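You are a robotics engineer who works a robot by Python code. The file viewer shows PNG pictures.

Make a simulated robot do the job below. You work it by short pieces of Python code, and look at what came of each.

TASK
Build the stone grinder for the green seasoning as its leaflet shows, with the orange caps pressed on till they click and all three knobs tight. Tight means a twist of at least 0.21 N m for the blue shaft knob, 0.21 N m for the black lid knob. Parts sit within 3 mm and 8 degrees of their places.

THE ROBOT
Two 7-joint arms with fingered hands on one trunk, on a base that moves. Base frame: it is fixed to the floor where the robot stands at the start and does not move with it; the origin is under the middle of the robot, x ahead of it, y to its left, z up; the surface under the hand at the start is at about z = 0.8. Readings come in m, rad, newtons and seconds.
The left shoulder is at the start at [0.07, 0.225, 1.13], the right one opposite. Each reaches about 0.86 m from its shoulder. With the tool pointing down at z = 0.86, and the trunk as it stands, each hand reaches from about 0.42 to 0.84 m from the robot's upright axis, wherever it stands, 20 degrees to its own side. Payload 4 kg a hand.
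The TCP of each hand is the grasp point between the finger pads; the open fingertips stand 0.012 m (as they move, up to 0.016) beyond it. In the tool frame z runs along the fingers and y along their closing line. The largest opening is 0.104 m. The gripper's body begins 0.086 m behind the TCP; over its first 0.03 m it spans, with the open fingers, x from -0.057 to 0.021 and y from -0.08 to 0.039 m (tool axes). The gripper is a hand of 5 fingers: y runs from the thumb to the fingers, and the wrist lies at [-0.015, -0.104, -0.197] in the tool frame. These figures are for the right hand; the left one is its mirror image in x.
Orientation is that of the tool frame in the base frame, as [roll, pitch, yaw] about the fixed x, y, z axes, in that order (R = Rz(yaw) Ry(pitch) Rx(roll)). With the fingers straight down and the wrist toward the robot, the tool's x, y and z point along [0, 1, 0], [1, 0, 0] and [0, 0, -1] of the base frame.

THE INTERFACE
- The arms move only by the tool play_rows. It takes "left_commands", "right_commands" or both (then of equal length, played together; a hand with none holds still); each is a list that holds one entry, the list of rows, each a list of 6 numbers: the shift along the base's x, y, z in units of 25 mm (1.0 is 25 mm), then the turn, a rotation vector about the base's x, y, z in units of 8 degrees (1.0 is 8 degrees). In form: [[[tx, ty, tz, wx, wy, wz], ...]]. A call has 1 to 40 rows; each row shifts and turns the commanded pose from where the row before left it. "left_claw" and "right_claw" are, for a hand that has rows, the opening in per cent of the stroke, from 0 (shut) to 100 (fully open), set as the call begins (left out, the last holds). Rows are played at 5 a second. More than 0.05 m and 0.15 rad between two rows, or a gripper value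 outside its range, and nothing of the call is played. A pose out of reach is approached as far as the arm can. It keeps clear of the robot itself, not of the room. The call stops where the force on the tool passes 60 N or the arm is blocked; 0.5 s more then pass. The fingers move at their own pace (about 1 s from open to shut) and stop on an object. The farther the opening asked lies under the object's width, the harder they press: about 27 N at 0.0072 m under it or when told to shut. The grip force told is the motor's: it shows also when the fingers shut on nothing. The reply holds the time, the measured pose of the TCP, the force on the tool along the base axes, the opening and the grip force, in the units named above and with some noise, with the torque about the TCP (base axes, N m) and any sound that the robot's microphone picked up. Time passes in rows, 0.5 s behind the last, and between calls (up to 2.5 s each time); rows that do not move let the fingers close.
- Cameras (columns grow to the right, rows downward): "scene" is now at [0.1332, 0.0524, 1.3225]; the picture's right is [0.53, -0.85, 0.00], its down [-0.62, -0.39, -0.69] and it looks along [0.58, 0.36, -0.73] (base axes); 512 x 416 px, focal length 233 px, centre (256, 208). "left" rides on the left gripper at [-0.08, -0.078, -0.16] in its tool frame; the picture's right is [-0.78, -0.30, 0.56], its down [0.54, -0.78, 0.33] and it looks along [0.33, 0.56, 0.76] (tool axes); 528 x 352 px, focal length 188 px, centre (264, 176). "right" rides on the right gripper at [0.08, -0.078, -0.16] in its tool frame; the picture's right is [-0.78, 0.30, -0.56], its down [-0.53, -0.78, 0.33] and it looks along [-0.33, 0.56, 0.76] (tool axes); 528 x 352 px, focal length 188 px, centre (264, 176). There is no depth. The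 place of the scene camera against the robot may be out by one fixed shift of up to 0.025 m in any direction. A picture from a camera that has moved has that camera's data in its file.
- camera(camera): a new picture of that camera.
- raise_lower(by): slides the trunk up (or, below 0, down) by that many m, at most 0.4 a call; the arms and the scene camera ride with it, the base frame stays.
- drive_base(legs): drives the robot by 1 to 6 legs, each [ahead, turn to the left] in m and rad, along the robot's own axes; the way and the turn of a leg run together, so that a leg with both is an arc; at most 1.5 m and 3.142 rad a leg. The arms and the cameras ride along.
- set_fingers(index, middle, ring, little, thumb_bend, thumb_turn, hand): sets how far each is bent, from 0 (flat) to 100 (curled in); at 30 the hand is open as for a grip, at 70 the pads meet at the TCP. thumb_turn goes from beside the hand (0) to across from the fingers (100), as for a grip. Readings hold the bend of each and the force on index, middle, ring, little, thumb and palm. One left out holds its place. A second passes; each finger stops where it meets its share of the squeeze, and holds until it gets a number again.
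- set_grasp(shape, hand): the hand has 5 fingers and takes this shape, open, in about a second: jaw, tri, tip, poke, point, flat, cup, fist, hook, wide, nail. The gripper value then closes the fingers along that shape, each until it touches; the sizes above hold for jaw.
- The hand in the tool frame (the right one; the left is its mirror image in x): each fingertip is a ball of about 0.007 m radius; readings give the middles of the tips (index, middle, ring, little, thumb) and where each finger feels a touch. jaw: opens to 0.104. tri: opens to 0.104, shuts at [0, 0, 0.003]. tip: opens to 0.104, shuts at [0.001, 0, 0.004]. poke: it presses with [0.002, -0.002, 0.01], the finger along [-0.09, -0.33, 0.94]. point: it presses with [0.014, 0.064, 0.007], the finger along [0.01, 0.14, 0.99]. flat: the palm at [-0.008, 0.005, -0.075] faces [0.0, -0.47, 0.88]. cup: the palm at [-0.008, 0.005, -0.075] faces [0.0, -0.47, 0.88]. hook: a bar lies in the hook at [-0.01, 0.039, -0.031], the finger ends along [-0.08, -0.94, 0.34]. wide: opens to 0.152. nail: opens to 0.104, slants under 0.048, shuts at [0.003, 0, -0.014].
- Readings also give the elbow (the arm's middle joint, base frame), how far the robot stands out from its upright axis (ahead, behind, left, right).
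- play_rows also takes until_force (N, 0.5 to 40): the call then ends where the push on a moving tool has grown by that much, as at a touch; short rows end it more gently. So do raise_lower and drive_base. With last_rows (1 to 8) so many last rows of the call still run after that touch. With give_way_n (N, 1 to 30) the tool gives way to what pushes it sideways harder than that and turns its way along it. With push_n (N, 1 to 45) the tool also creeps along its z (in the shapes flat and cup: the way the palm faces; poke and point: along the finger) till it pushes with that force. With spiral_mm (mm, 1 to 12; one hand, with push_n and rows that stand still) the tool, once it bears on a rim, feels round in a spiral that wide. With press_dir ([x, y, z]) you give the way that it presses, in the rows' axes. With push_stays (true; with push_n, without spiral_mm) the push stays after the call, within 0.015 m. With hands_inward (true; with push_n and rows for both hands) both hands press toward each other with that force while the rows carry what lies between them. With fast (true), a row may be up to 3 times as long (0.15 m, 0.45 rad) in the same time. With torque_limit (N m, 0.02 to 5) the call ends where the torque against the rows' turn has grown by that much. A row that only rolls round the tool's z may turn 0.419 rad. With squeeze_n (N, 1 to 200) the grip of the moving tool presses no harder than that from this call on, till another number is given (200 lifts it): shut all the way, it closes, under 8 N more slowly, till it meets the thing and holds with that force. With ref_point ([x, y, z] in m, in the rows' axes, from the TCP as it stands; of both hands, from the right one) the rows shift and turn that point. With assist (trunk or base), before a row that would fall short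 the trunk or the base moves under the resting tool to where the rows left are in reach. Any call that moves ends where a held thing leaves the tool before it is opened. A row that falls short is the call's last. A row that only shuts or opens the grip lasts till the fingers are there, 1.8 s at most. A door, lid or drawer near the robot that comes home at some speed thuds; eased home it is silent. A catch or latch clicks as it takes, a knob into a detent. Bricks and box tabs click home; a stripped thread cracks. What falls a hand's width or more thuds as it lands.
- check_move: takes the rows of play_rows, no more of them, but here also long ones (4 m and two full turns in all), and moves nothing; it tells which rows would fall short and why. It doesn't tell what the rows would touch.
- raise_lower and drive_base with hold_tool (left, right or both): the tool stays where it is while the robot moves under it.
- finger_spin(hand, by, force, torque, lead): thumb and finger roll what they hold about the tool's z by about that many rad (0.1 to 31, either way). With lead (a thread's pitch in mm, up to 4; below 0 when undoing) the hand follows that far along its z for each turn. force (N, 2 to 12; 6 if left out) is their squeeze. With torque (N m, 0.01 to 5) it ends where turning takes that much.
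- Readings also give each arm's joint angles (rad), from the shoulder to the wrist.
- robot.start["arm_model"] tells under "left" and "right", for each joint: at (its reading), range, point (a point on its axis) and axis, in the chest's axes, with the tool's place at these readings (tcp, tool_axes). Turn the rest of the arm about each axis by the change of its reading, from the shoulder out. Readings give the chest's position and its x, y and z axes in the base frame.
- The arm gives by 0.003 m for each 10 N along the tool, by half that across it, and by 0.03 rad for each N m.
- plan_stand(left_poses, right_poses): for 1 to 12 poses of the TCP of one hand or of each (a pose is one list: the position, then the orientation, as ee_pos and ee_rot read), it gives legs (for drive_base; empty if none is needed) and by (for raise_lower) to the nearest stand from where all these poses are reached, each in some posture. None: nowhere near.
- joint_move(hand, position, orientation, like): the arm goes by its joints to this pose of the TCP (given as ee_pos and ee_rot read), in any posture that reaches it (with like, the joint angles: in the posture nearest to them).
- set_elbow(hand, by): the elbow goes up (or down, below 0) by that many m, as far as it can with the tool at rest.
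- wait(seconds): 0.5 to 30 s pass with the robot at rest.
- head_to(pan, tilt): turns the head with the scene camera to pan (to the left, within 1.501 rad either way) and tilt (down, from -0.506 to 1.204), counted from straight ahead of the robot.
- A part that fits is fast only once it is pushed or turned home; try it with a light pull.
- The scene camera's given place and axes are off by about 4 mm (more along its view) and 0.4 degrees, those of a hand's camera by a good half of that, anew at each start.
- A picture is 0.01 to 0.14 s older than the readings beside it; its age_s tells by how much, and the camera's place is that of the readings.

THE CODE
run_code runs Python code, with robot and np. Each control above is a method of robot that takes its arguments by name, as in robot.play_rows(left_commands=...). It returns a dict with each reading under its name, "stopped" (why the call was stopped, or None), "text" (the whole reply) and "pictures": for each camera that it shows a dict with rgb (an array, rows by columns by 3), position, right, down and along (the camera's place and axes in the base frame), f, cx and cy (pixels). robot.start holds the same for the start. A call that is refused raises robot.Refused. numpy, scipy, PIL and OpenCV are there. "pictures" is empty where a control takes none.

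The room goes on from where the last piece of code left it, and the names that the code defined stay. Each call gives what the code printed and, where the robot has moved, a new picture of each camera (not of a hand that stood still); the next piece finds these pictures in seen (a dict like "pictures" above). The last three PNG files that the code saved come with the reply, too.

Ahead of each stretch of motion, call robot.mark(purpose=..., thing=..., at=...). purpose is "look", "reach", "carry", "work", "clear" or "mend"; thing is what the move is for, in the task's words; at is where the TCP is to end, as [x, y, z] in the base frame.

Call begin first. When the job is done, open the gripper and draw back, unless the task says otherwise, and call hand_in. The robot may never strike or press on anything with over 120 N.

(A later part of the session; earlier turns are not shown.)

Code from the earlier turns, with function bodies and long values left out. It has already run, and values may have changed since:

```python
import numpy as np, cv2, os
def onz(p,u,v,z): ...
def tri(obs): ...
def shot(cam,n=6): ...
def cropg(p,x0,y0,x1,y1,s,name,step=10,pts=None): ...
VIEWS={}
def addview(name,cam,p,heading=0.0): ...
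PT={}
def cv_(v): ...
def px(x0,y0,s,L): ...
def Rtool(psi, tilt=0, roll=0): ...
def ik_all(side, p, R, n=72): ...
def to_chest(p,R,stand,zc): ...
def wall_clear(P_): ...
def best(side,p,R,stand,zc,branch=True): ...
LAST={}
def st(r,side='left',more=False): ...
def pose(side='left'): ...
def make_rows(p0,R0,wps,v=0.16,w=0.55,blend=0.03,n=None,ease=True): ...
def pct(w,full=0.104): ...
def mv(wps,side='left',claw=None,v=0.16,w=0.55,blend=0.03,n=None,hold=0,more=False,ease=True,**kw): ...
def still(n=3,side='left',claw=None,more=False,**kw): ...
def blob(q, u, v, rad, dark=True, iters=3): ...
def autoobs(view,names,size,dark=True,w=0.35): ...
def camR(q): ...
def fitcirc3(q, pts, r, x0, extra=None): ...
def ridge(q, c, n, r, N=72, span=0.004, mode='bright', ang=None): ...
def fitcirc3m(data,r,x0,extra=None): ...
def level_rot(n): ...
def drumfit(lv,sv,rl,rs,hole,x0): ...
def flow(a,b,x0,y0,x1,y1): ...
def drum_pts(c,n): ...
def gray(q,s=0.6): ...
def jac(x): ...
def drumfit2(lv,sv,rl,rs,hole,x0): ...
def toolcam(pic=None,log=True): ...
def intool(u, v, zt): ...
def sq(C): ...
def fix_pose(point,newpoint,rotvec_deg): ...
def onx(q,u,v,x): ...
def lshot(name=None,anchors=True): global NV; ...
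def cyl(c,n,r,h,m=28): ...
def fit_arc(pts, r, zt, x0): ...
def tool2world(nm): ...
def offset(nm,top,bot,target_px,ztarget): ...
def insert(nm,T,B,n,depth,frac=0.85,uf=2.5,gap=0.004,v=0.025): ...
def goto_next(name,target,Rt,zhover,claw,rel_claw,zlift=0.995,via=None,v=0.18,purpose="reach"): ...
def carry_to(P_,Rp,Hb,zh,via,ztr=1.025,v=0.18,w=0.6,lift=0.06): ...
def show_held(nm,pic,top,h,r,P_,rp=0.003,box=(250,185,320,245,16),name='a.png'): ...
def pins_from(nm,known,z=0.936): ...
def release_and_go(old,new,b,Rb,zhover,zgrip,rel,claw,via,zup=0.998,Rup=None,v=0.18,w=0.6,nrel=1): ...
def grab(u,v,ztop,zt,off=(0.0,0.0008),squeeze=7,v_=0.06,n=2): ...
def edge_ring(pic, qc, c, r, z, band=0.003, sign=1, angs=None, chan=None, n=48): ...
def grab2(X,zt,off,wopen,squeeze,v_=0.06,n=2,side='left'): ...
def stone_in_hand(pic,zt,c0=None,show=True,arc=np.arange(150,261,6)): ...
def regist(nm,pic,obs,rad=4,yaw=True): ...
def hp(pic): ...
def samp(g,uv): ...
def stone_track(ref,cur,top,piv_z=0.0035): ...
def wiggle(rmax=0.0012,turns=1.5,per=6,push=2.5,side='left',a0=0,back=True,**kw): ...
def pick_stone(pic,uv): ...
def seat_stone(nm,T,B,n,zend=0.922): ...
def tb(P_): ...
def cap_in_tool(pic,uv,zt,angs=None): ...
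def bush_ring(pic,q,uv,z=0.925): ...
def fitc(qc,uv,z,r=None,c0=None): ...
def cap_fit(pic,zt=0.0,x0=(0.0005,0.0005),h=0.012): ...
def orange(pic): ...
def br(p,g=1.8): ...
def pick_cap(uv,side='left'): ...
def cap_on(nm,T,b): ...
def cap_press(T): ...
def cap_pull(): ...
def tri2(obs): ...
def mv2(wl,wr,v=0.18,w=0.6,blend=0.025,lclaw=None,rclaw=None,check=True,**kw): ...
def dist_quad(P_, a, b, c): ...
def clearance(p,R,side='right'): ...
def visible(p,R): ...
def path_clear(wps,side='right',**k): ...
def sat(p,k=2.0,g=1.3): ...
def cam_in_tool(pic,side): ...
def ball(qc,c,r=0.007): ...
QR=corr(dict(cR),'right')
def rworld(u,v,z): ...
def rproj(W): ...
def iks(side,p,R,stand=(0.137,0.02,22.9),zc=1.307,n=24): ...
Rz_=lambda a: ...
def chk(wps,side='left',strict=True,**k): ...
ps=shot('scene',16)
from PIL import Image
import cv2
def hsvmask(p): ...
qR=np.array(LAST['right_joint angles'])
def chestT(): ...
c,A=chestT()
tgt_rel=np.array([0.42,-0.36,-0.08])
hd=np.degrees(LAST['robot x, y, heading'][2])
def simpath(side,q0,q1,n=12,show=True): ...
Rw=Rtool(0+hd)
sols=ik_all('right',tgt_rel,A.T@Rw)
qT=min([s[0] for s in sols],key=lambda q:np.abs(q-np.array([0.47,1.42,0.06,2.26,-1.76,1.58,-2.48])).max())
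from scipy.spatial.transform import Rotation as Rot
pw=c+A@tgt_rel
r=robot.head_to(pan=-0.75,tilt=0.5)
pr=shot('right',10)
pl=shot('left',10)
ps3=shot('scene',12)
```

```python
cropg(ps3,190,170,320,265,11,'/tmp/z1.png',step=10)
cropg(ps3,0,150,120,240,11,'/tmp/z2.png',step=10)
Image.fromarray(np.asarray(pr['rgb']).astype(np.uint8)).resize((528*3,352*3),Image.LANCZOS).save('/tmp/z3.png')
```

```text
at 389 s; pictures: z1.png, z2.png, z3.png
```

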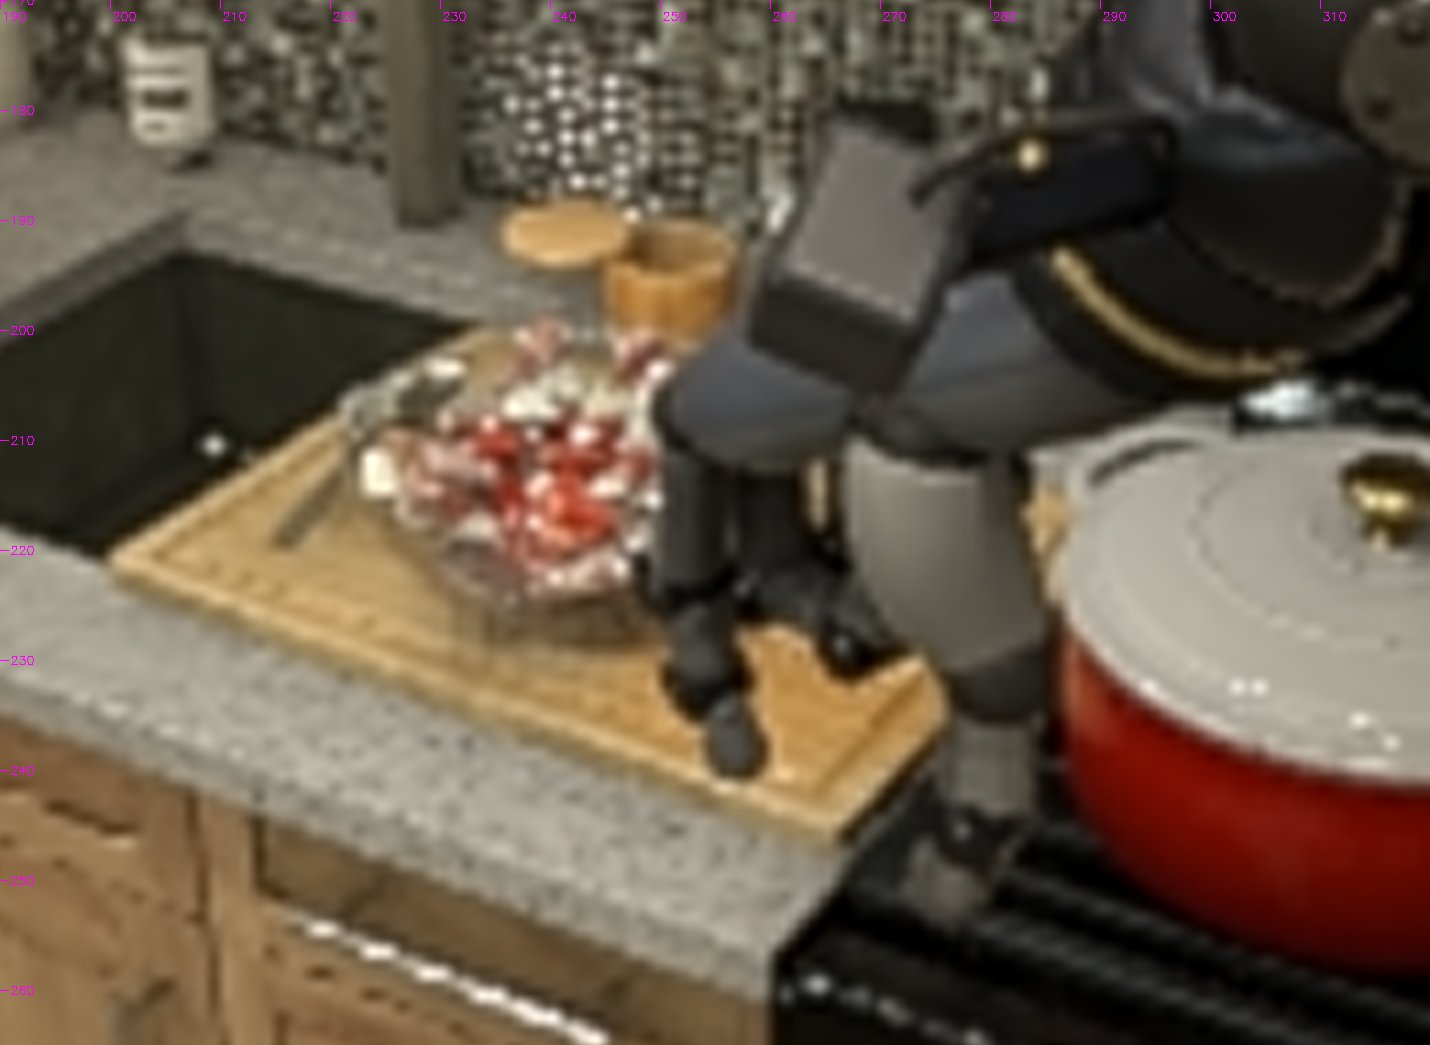

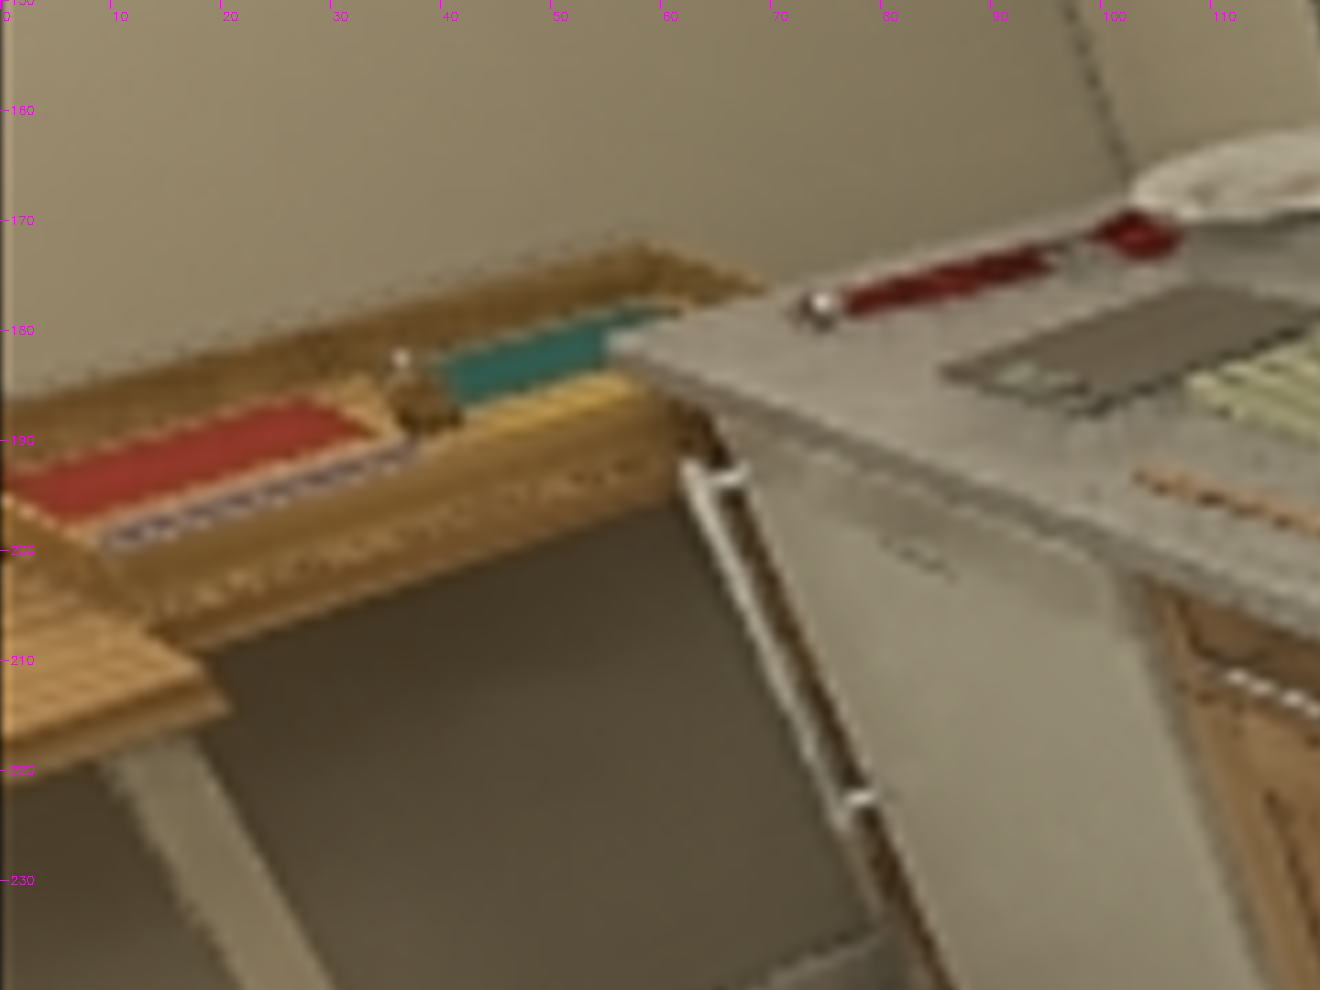

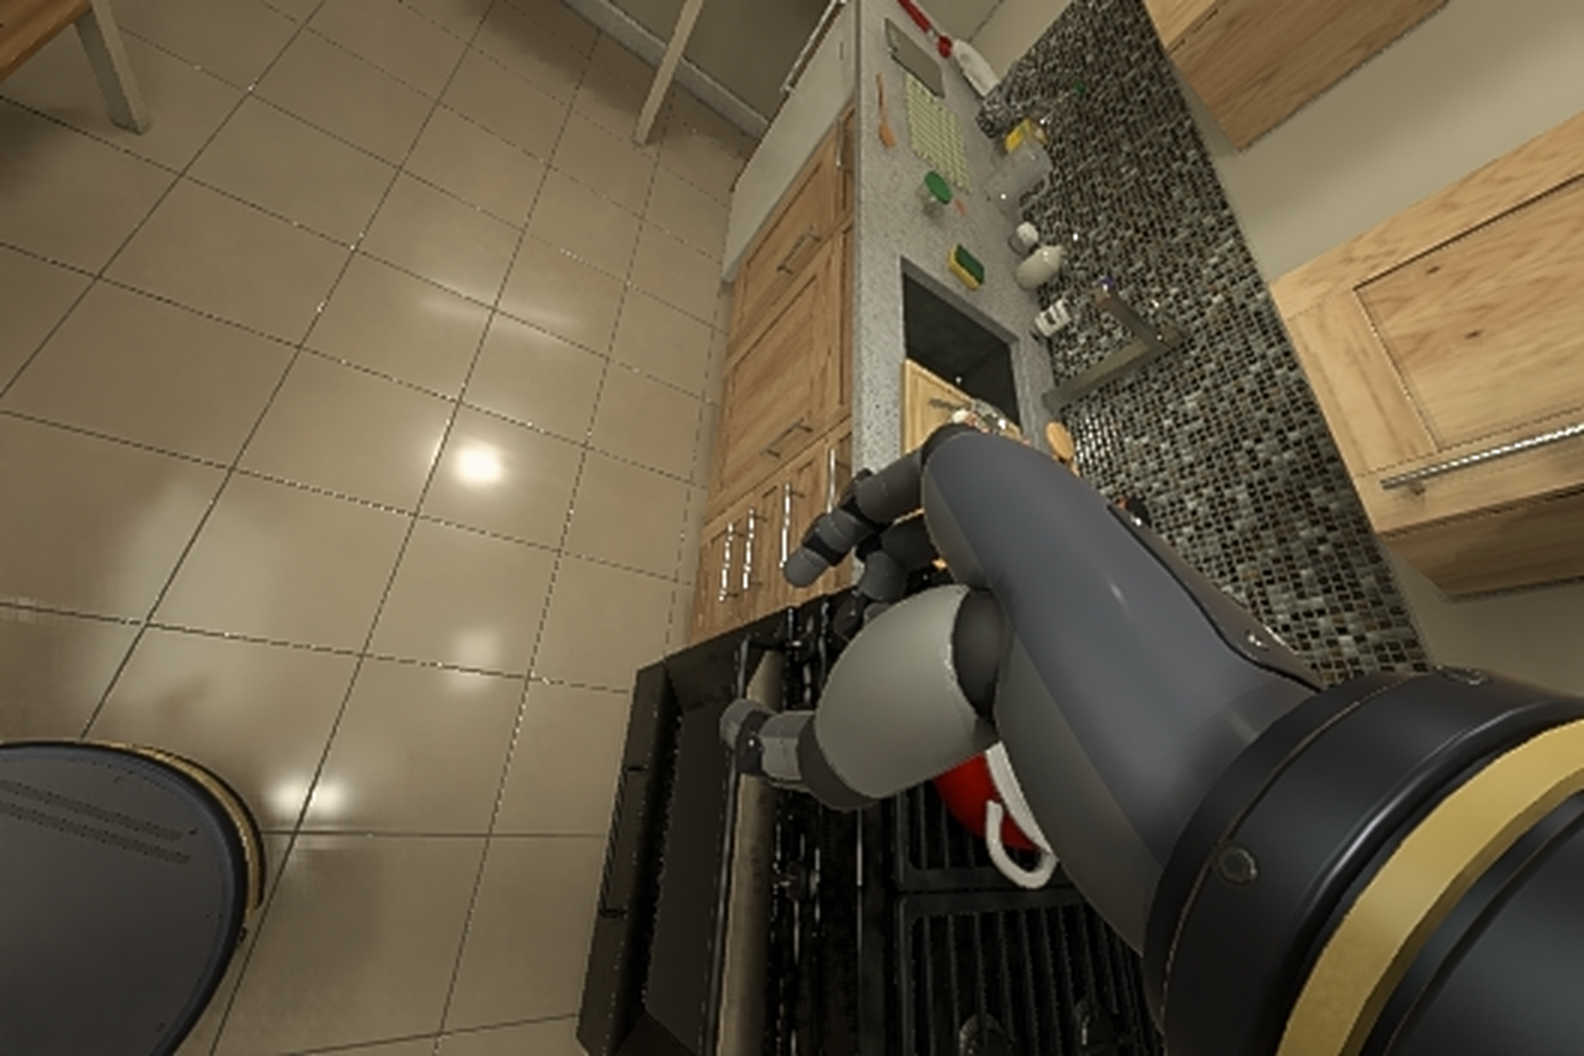

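```python
R5=VIEWS['R5']['p']
def uv_(P_): 
    a=np.radians(8.2); return np.round([P_[0]*np.cos(a)+P_[1]*np.sin(a), -P_[0]*np.sin(a)+P_[1]*np.cos(a)],3)
for u,v in [(220/3,255/3),(477/3,292/3),(555/3,396/3),(48/3,392/3)]:
    W=onz(R5,u,v,0.803); print('R5',np.round(W,3),uv_(W))
for k in ['lfBL','lfBR']: print(k,uv_(PT[k]))
for u,v in [(233,250),(166,303),(224,225),(249,209),(272,218),(302,193),(352,208),(300,283)]:
    W=onz(ps,u,v,0.8); print('S1',(u,v),np.round(W,3),uv_(W))
# ortho mosaics
def ortho2(p,u0,u1,v0,v1,z=0.803,ppm=700):
    a=np.radians(8.2)
    us=np.arange(u1,u0,-1/ppm); vs=np.arange(v1,v0,-1/ppm)
    V,U=np.meshgrid(vs,us)
    X=U*np.cos(a)-V*np.sin(a); Y=U*np.sin(a)+V*np.cos(a)
    D=np.stack([X,Y,np.full_like(X,z)],-1)-np.array(p['position'])
    zc=D@np.array(p['along']); mx=(D@np.array(p['right']))/zc*p['f']+p['cx']; my=(D@np.array(p['down']))/zc*p['f']+p['cy']
    mx[zc<=0]=-10
    return cv2.remap(np.asarray(p['rgb']).astype(np.uint8),mx.astype(np.float32),my.astype(np.float32),cv2.INTER_CUBIC)
ims=[ortho2(p,0.33,1.0,-1.7,0.0) for p in [ps,VIEWS['R3']['p'],VIEWS['R4']['p']]]
Image.fromarray(np.vstack(ims)).save('/tmp/z1.png')
```

```text
R5 [0.803 0.113 0.803] [ 0.811 -0.003]
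R5 [0.919 0.135 0.803] [0.929 0.003]
R5 [0.939 0.051 0.803] [ 0.937 -0.084]
R5 [0.753 0.02  0.803] [ 0.748 -0.087]
lfBL [0.742 0.331]
lfBR [ 0.749 -0.087]
S1 (233, 250) [ 0.877 -0.699  0.8  ] [ 0.769 -0.817]
S1 (166, 303) [ 0.826 -0.288  0.8  ] [ 0.776 -0.403]
S1 (224, 225) [ 1.093 -0.809  0.8  ] [ 0.966 -0.957]
S1 (249, 209) [ 1.119 -1.05   0.8  ] [ 0.958 -1.199]
S1 (272, 218) [ 0.933 -1.078  0.8  ] [ 0.769 -1.2  ]
S1 (302, 193) [ 0.997 -1.504  0.8  ] [ 0.773 -1.631]
S1 (352, 208) [ 0.62  -1.565  0.8  ] [ 0.39  -1.637]
S1 (300, 283) [ 0.49 -0.77  0.8 ] [ 0.375 -0.832]
at 389 s; pictures: z1.png
```

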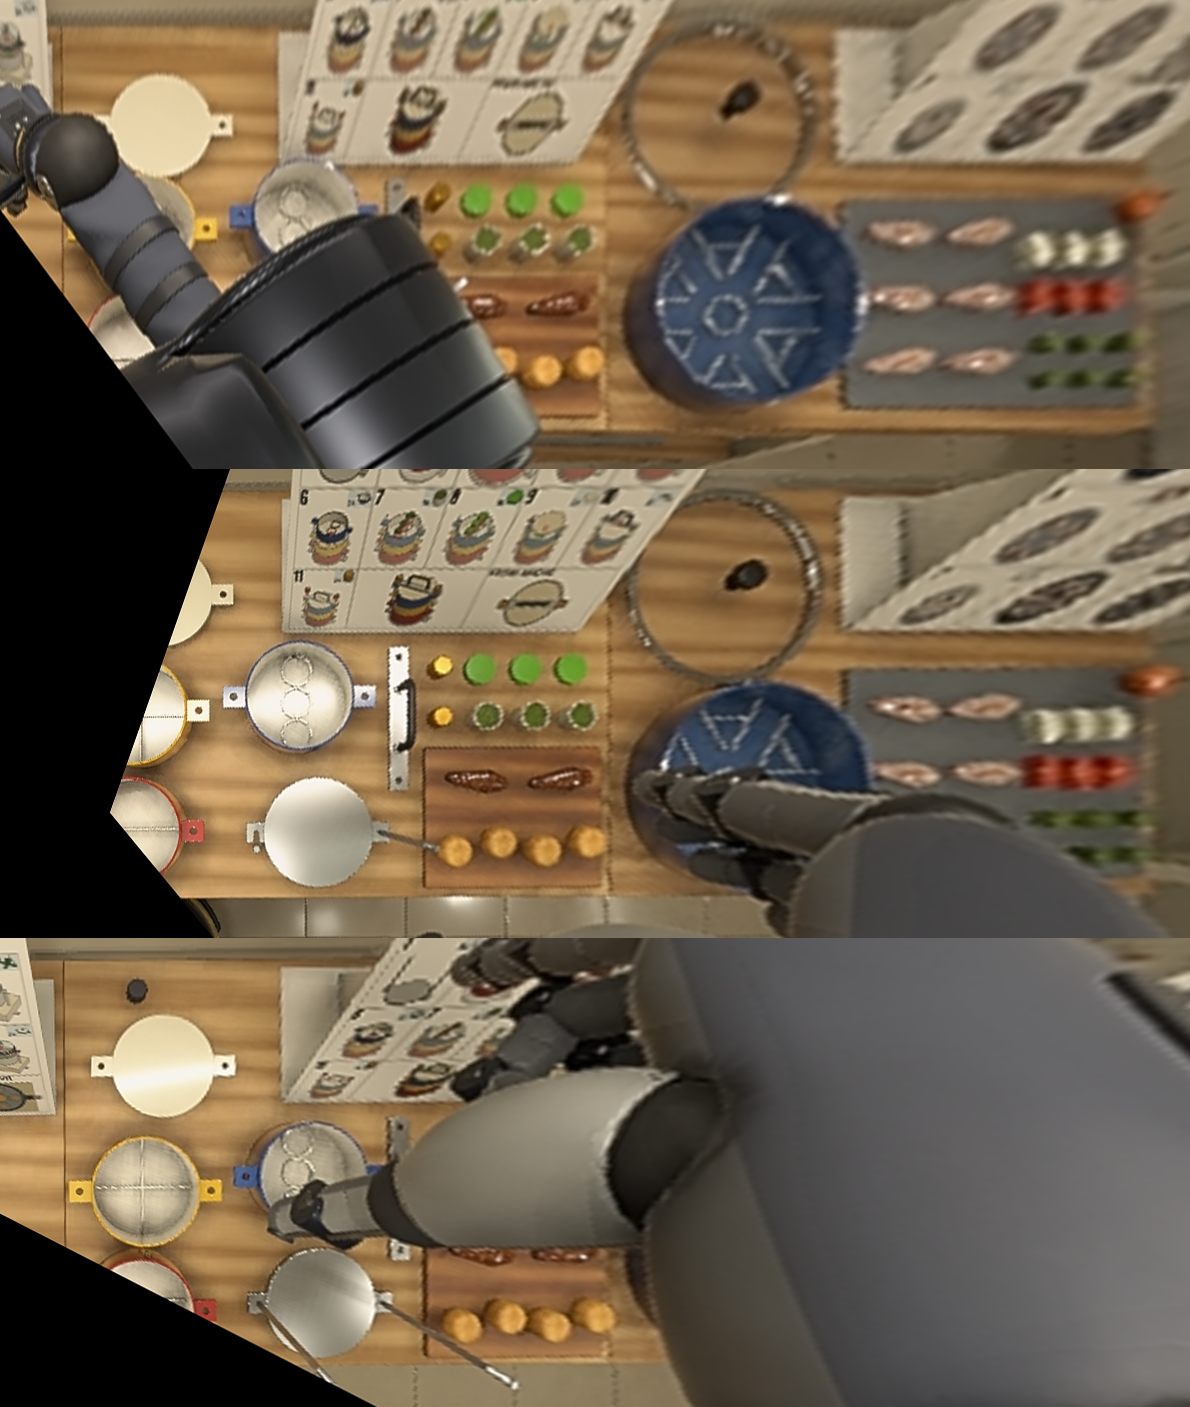

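```python
robot.mark(purpose="look", thing="fourth orange cap", at=[0.36,-0.70,1.18])
r=robot.drive_base(legs=[[0.84,0.0],[0.12,1.75]])
print(r['robot x, y, heading'],r['stopped'])
st(r,'left')
r=robot.head_to(pan=0.0,tilt=0.85)
ps4=shot('scene',10); addview('S4','scene',ps4)
Image.fromarray(np.asarray(ps4['rgb']).astype(np.uint8)).resize((1536,1248),Image.LANCZOS).save('/tmp/s3big.png')
```

```text
[-0.0557, -0.9735, 0.021] None
t 397.8 stop None pos [0.3265, -0.6068, 1.1793] rot [3.136, 0.008, 0.719] F [0.3, -0.6, -0.7] T [-0.01, 0.0, 0.01] w 0.0327 gf 0.0 ff [0.0, 0.0, 0.0, 0.0, 0.0, 0.0]
at 399 s; pictures: scene, right, left, s3big.png
```

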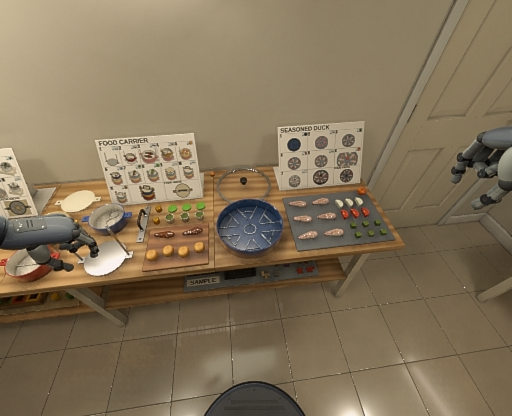

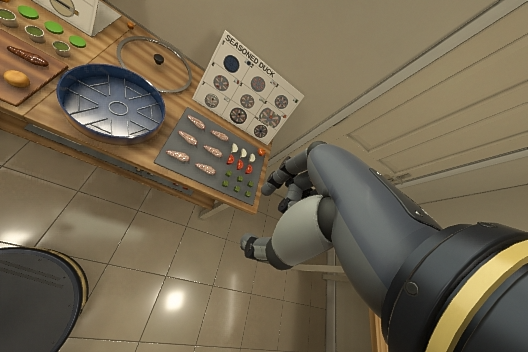

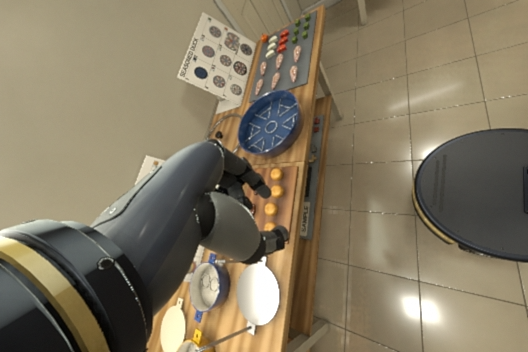

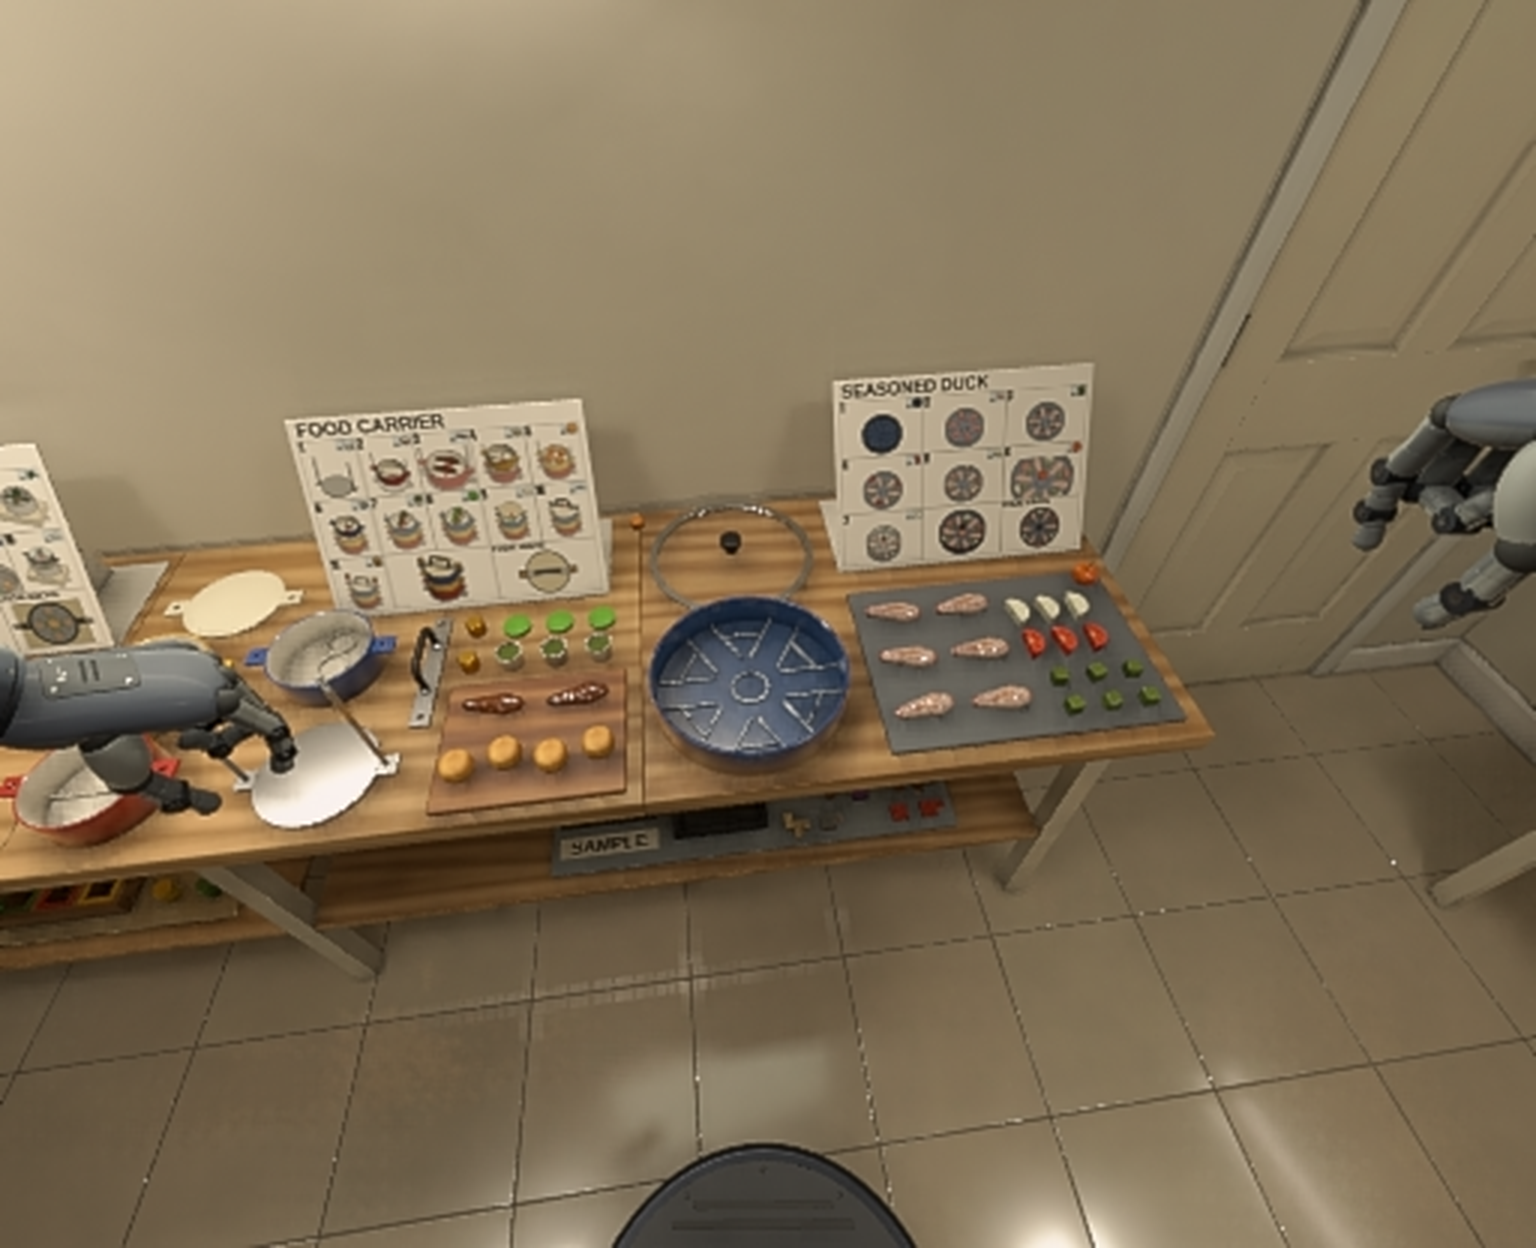

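```python
pr=shot('right',10); pl=shot('left',10)
addview('R8','right',pr); addview('Lk2','left',pl)
cropg(ps4,180,125,290,215,12,'/tmp/z1.png',step=5)
cropg(pr,80,0,210,100,10,'/tmp/z2.png',step=5)
W=onz(cv_('S4'),212.3,173.8,0.806); print(W,uv_(W))
print(LAST['trunk travel left (down, up)'])
```

```text
[ 1.0461 -0.7322  0.806 ] [ 0.931 -0.874]
[-0.925, 0.015]
at 399 s; pictures: z1.png, z2.png
```

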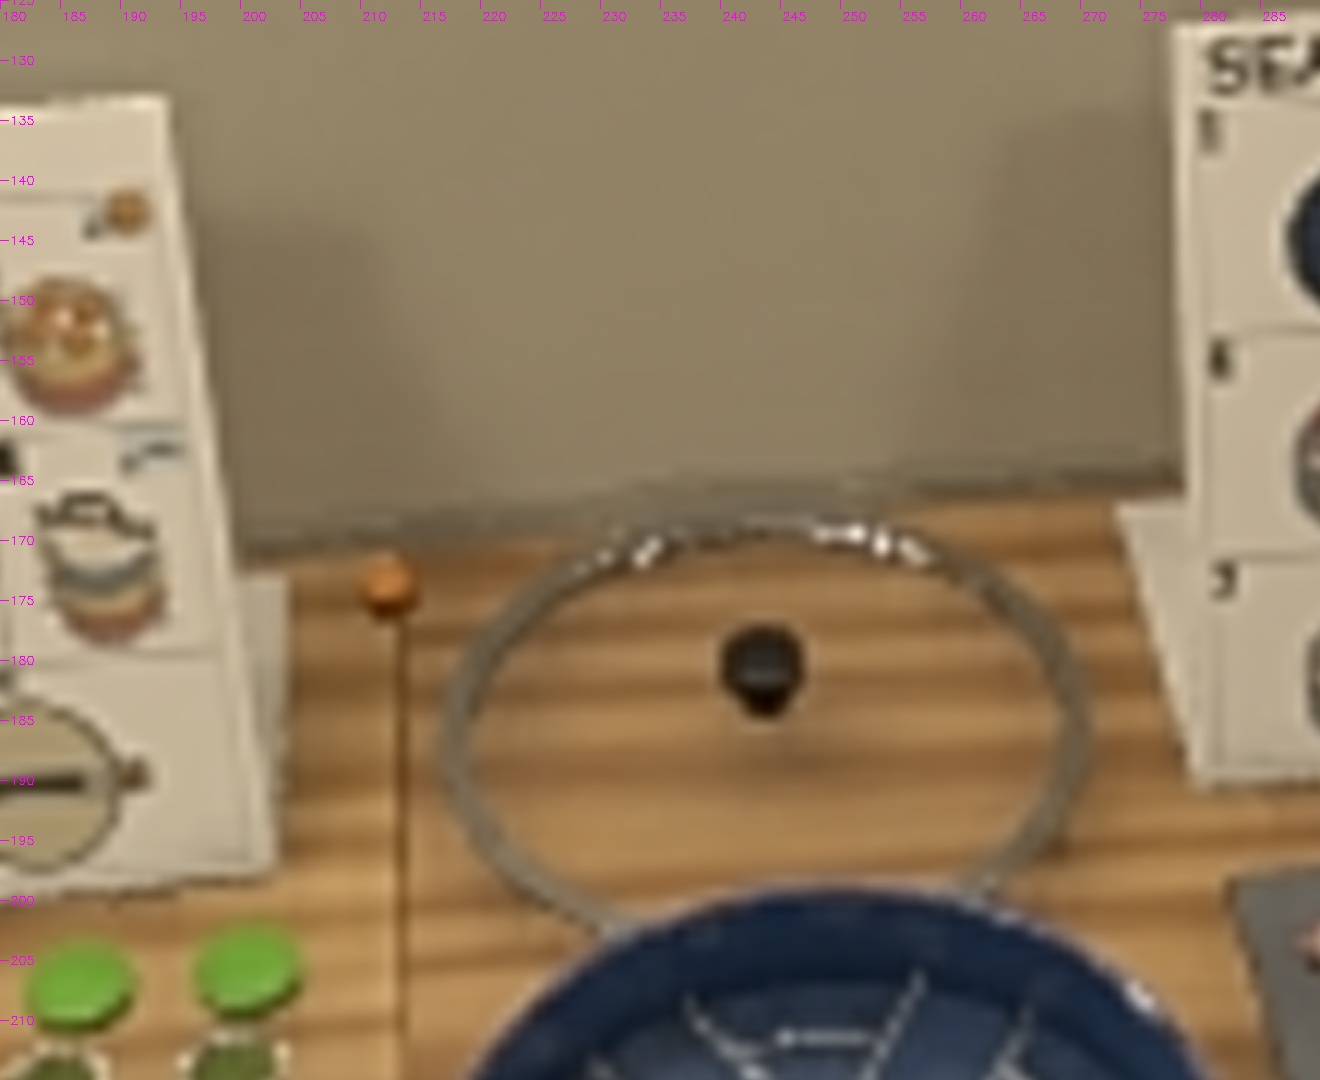

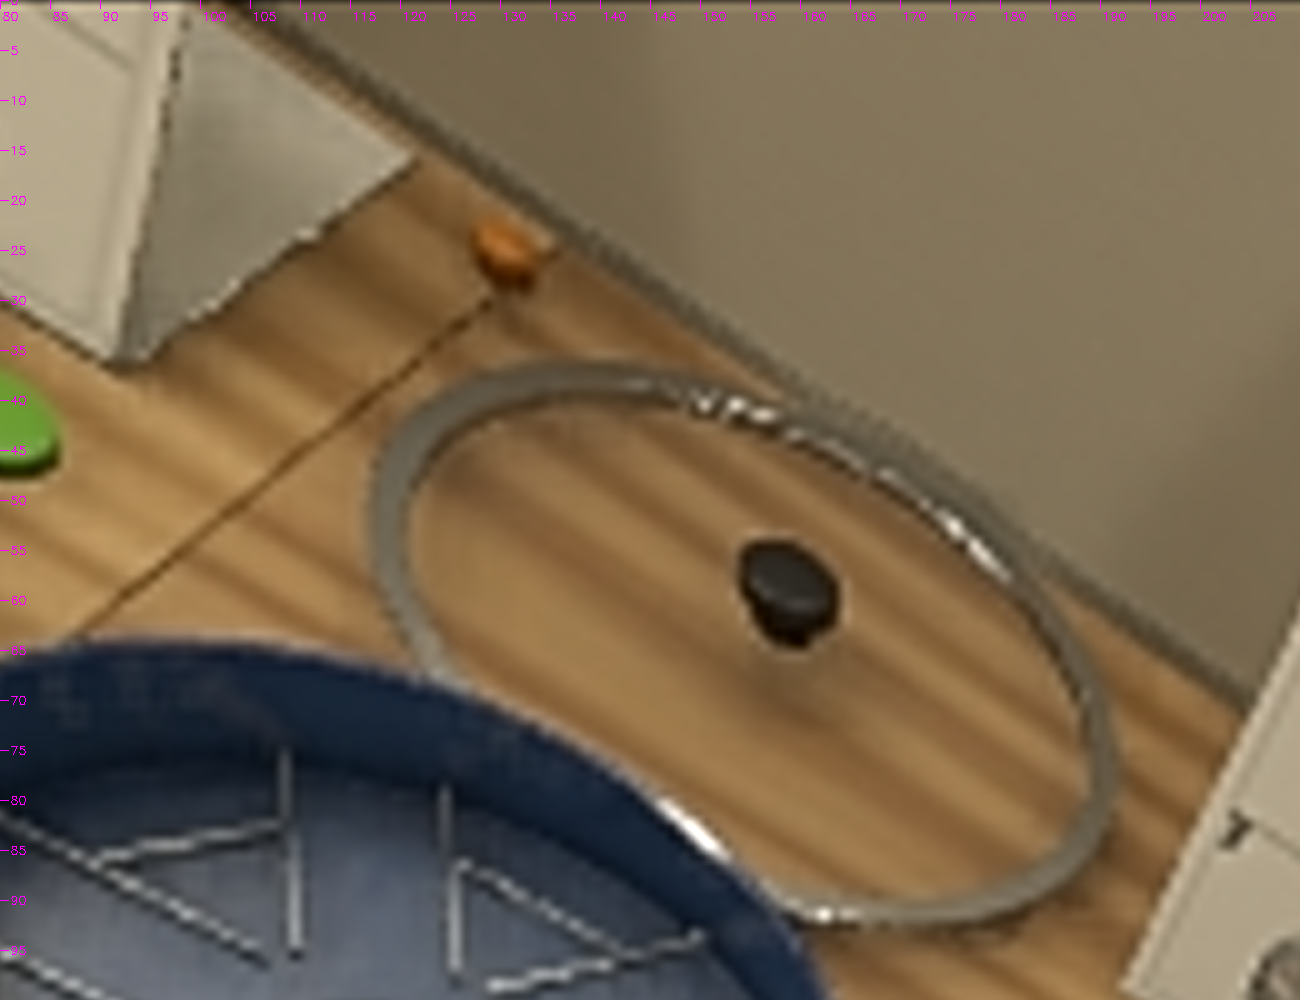

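```python
import io,contextlib
def T2(obs):
    o=tri2(obs); return o
for nm,obs in {'cap':[('S4',212.3,173.2),('R8',130.3,24.3)],
               'knob':[('S4',243.6,180.3),('R8',158.8,57.8),('S1',248.2,222.8)],
               'plateBR':[('S4',204.2,172.8),('R8',121.8,16)],
               'leafBR':[('S4',203,197.8),('R8',91.5,37),('S1',233.7,250)],
               'leafTR':[('S4',193.8,133),('S1',208.7,200),('R3',231,40)],
               'leafTL':[('S4',95.5,140),('S1',130,241.5),('R3',17.5,23.5)],
               'duckTL':[('S4',277.8,127),('S1',253.5,176),('R3',298.5,45.5)]}.items():
    o=T2(obs); W=np.array(o[0]) if isinstance(o,tuple) else np.array(o)
    print(nm,o,uv_(W))
q=cv_('R8'); qs=cv_('S4')
print('cap R8',uv_(onz(q,130.3,24.0,0.812)),'cap S4',uv_(onz(qs,212.3,173,0.812)))
for u,v in [(135.5,25),(110,7),(180,57),(200,68)]: print('back edge R8',uv_(onz(q,u,v,0.8)))
for u,v in [(205,171.5),(220,170.3),(265,167.2)]: print('back edge S4',uv_(onz(qs,u,v,0.8)))
for u,v in [(117,52),(121,42),(130,37),(140,36.3),(191.5,76),(170,93)]: print('rim R8',uv_(onz(q,u,v,0.808)))
for u,v in [(217,186),(222,176),(271,185),(245,168.5)]: print('rim S4',uv_(onz(qs,u,v,0.808)))
print('seam',uv_(onz(q,129,30,0.8)),uv_(onz(q,88,64,0.8)))
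print('front edge',uv_(onz(qs,214.5,271,0.8)),uv_(onz(qs,404,243,0.8)))
print('wall foot',[uv_(onz(qs,u,v,0.0)) for u,v in [(400,226),(440,224)]])
print('cam',QR if 'QR' in globals() else None)
```

```text
cap (array([ 1.0503, -0.7317,  0.8055]), [array([0. , 0.2]), array([ 0.1, -0.2])]) [ 0.935 -0.874]
knob (array([ 0.9714, -0.9036,  0.8308]), [array([-0.2, -0.4]), array([0.1, 0.3]), array([0.2, 0.2])]) [ 0.833 -1.033]
plateBR (array([ 1.0699, -0.6826,  0.7925]), [array([0., 0.]), array([ 0., -0.])]) [ 0.962 -0.828]
leafBR (array([ 0.8817, -0.7074,  0.7927]), [array([ 0.1, -0.2]), array([ 0. , -0.4]), array([0.2, 0.4])]) [ 0.772 -0.826]
leafTR (array([ 1.0256, -0.6875,  1.0596]), [array([-0.2,  0.1]), array([ 1.1, -0.3]), array([-1.6, -1. ])]) [ 0.917 -0.827]
leafTL (array([ 0.9682, -0.2707,  1.0595]), [array([-0.1, -0.1]), array([1.1, 0.9]), array([-3.2, -4.1])]) [ 0.92  -0.406]
duckTL (array([ 1.0788, -1.0657,  1.0594]), [array([-0.4,  0.2]), array([ 0.8, -0.5]), array([-1. , -0.4])]) [ 0.916 -1.209]
cap R8 [ 0.928 -0.877] cap S4 [ 0.93  -0.875]
back edge R8 [ 0.955 -0.884]
back edge R8 [ 0.957 -0.788]
back edge R8 [ 0.95  -1.079]
back edge R8 [ 0.967 -1.171]
back edge S4 [ 0.963 -0.834]
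back edge S4 [ 0.962 -0.915]
back edge S4 [ 0.956 -1.163]
rim R8 [ 0.759 -0.916]
rim R8 [ 0.815 -0.901]
rim R8 [ 0.867 -0.907]
rim R8 [ 0.904 -0.927]
rim R8 [ 0.877 -1.161]
rim R8 [ 0.721 -1.132]
rim S4 [ 0.83  -0.897]
rim S4 [ 0.904 -0.925]
rim S4 [ 0.801 -1.17 ]
rim S4 [ 0.949 -1.052]
seam [ 0.907 -0.883] [ 0.648 -0.885]
front edge [ 0.368 -0.878] [ 0.391 -1.656]
wall foot [array([ 0.992, -2.371]), array([ 0.966, -2.727])]
cam {'f': 187.6, 'cx': 265.8, 'cy': 179.2, 'position': array([ 0.0775, -0.0757, -0.153 ]), 'right': array([-0.7745,  0.294 , -0.5601]), 'down': array([-0.5345, -0.7777,  0.3309]), 'along': array([-0.3383,  0.5557,  0.7595])}
at 399 s; pictures: none, as the robot has not moved
```

```python
print(LAST['right_fingertips'],LAST['right_grip_width'])
aB=np.radians(8.2); UB=np.array([np.cos(aB),np.sin(aB),0]); VB=np.array([-np.sin(aB),np.cos(aB),0]); ZB=np.array([0,0,1.])
def W_(u,v,z): return u*UB+v*VB+z*ZB
Rdown=np.array([[0,1,0],[1,0,0],[0,0,-1.]]).T
def Rt2(psi,rho=0,tilt=0):
    return Rot.from_euler('z',psi,degrees=True).as_matrix()@Rdown@Rot.from_euler('x',-tilt,degrees=True).as_matrix()@Rot.from_euler('y',-rho,degrees=True).as_matrix()
print(np.round(Rt2(98,30),2), np.round(Rt2(0,0,10),2), np.round(Rtool(0,10),2))
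def caps_(a,ra,b,rb,n=5):
    return [(np.array(a)+(np.array(b)-np.array(a))*t, ra+(rb-ra)*t) for t in np.linspace(0,1,n)]
def handmodel(w,side='right'):
    h=w/2+0.007; S=[]
    S+=caps_((0.004,h,0.004),0.0075,(0.006,h+0.011,-0.014),0.009)+caps_((0.006,h+0.011,-0.014),0.009,(0.009,0.031+w*0.23,-0.04),0.01)+caps_((0.009,0.031+w*0.23,-0.04),0.01,(0.012,0.029,-0.083),0.012)
    for x,z in [(-0.012,-0.036),(-0.03,-0.042),(-0.047,-0.053)]:
        S+=caps_((x,0.0,z),0.01,(x,0.03,z),0.011,3)+caps_((x,0.03,z),0.011,(x,0.029,-0.09),0.012)
    for x in np.linspace(-0.042,0.008,4):
        for (y,z) in [(0.022,-0.09),(0.0,-0.1),(-0.025,-0.115),(-0.05,-0.12),(-0.06,-0.11)]: S.append((np.array([x,y,z]),0.018))
    S+=caps_((0,-h,0.003),0.0075,(0.002,-h-0.014,-0.02),0.01)+caps_((0.002,-h-0.014,-0.02),0.01,(0.004,-0.045,-0.05),0.016)+caps_((0.004,-0.045,-0.05),0.016,(0.003,-0.047,-0.09),0.021)
    S+=[(np.array([-0.015,-0.075,-0.145]),0.047),(np.array([-0.015,-0.104,-0.197]),0.045),(np.array([0.08,-0.078,-0.16]),0.03)]
    C=np.array([s[0] for s in S]); r=np.array([s[1] for s in S])
    if side=='left': C=C*np.array([-1,1,1])
    return C,r
def d_rect(P,o,e1,e2):
    a=np.clip((P-o)@e1/(e1@e1),0,1); b=np.clip((P-o)@e2/(e2@e2),0,1)
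    return np.linalg.norm(P-(o+a[:,None]*e1+b[:,None]*e2),axis=1)
def env2(P,r):
    u=P@UB; v=P@VB; z=P[:,2]; o={}
    o['wall']=(0.965-u-r).min()
    o['leaf']=(d_rect(P,W_(0.772,-0.827,0.8),W_(0.146,0,0.262),W_(0,0.42,0))-r-0.003).min()
    o['plate']=(d_rect(P,W_(0.772,-0.827,0.804),W_(0.19,0,0),W_(0,0.42,0))-r).min()
    rr=np.hypot(u-0.82,v+1.035); o['lid']=(np.hypot(np.maximum(rr-0.137,0),np.maximum(z-(0.814+0.012*(rr<0.11)+0.025*(rr<0.04)),0))-r).min()
    o['duck']=(d_rect(P,W_(0.772,-1.209,0.8),W_(0.146,0,0.262),W_(0,-0.42,0))-r).min()
    return o
CAP4=W_(0.931,-0.876,0.806)
def hand_clear(p,R,w=0.032):
    C,r=handmodel(w); P=p+C@R.T; o=env2(P,r); o['table']=(P[:,2]-r-0.8)[np.linalg.norm(C,axis=1)>0.035].min(); return o
for psi in [50,60,70,80,90,100]:
    for rho in [15,20,25,30,35,40]:
        R=Rt2(psi+8.2,rho); p=CAP4+np.array([0,0,0.002])-R@np.array([0.002,0,0.0035])
        o=hand_clear(p,R); print(psi,rho,{k:round(x*1000) for k,x in o.items()})
```

```text
[[0.0002, 0.0288, 0.0043], [-0.0086, -0.0042, -0.0478], [-0.0251, -0.0071, -0.0562], [-0.0356, -0.0082, -0.0618], [0.0, -0.0307, 0.0026]] 0.0438
[[-0.86 -0.14  0.5 ]
 [-0.12  0.99  0.07]
 [-0.5   0.   -0.87]] [[ 0.    0.98  0.17]
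 [ 1.    0.    0.  ]
 [ 0.    0.17 -0.98]] [[ 0.    0.98  0.17]
 [ 1.    0.    0.  ]
 [ 0.    0.17 -0.98]]
50 15 {'wall': -21, 'leaf': 31, 'plate': 17, 'lid': 17, 'duck': 235, 'table': 15}
50 20 {'wall': -17, 'leaf': 30, 'plate': 16, 'lid': 17, 'duck': 247, 'table': 14}
50 25 {'wall': -12, 'leaf': 25, 'plate': 15, 'lid': 16, 'duck': 259, 'table': 13}
50 30 {'wall': -7, 'leaf': 19, 'plate': 14, 'lid': 16, 'duck': 267, 'table': 12}
50 35 {'wall': -2, 'leaf': 13, 'plate': 13, 'lid': 16, 'duck': 275, 'table': 11}
50 40 {'wall': 3, 'leaf': 8, 'plate': 11, 'lid': 15, 'duck': 282, 'table': 10}
60 15 {'wall': -20, 'leaf': 46, 'plate': 16, 'lid': 16, 'duck': 218, 'table': 15}
60 20 {'wall': -15, 'leaf': 39, 'plate': 15, 'lid': 15, 'duck': 228, 'table': 14}
60 25 {'wall': -10, 'leaf': 32, 'plate': 14, 'lid': 15, 'duck': 238, 'table': 13}
60 30 {'wall': -4, 'leaf': 26, 'plate': 13, 'lid': 14, 'duck': 248, 'table': 12}
60 35 {'wall': 1, 'leaf': 20, 'plate': 12, 'lid': 13, 'duck': 257, 'table': 11}
60 40 {'wall': 7, 'leaf': 16, 'plate': 10, 'lid': 13, 'duck': 263, 'table': 10}
70 15 {'wall': -18, 'leaf': 50, 'plate': 15, 'lid': 16, 'duck': 203, 'table': 15}
70 20 {'wall': -12, 'leaf': 44, 'plate': 14, 'lid': 15, 'duck': 211, 'table': 14}
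70 25 {'wall': -7, 'leaf': 39, 'plate': 13, 'lid': 14, 'duck': 218, 'table': 13}
70 30 {'wall': -1, 'leaf': 34, 'plate': 12, 'lid': 13, 'duck': 225, 'table': 12}
70 35 {'wall': 5, 'leaf': 29, 'plate': 11, 'lid': 12, 'duck': 232, 'table': 11}
70 40 {'wall': 12, 'leaf': 26, 'plate': 10, 'lid': 11, 'duck': 239, 'table': 10}
80 15 {'wall': -14, 'leaf': 52, 'plate': 15, 'lid': 17, 'duck': 192, 'table': 15}
80 20 {'wall': -9, 'leaf': 46, 'plate': 14, 'lid': 16, 'duck': 196, 'table': 14}
80 25 {'wall': -2, 'leaf': 42, 'plate': 13, 'lid': 15, 'duck': 200, 'table': 13}
80 30 {'wall': 4, 'leaf': 38, 'plate': 13, 'lid': 13, 'duck': 204, 'table': 12}
80 35 {'wall': 10, 'leaf': 34, 'plate': 12, 'lid': 12, 'duck': 209, 'table': 11}
80 40 {'wall': 17, 'leaf': 31, 'plate': 11, 'lid': 10, 'duck': 213, 'table': 10}
90 15 {'wall': -10, 'leaf': 50, 'plate': 15, 'lid': 19, 'duck': 184, 'table': 15}
90 20 {'wall': -4, 'leaf': 45, 'plate': 15, 'lid': 18, 'duck': 184, 'table': 14}
90 25 {'wall': 2, 'leaf': 41, 'plate': 14, 'lid': 16, 'duck': 185, 'table': 13}
90 30 {'wall': 9, 'leaf': 37, 'plate': 14, 'lid': 15, 'duck': 186, 'table': 12}
90 35 {'wall': 15, 'leaf': 34, 'plate': 13, 'lid': 13, 'duck': 187, 'table': 11}
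90 40 {'wall': 22, 'leaf': 32, 'plate': 12, 'lid': 10, 'duck': 189, 'table': 10}
100 15 {'wall': -8, 'leaf': 50, 'plate': 16, 'lid': 22, 'duck': 181, 'table': 15}
100 20 {'wall': -2, 'leaf': 46, 'plate': 16, 'lid': 21, 'duck': 177, 'table': 14}
100 25 {'wall': 4, 'leaf': 43, 'plate': 16, 'lid': 19, 'duck': 174, 'table': 13}
100 30 {'wall': 10, 'leaf': 40, 'plate': 15, 'lid': 16, 'duck': 171, 'table': 12}
100 35 {'wall': 16, 'leaf': 38, 'plate': 15, 'lid': 14, 'duck': 169, 'table': 11}
100 40 {'wall': 21, 'leaf': 37, 'plate': 14, 'lid': 12, 'duck': 167, 'table': 10}
at 399 s; pictures: none, as the robot has not moved
```

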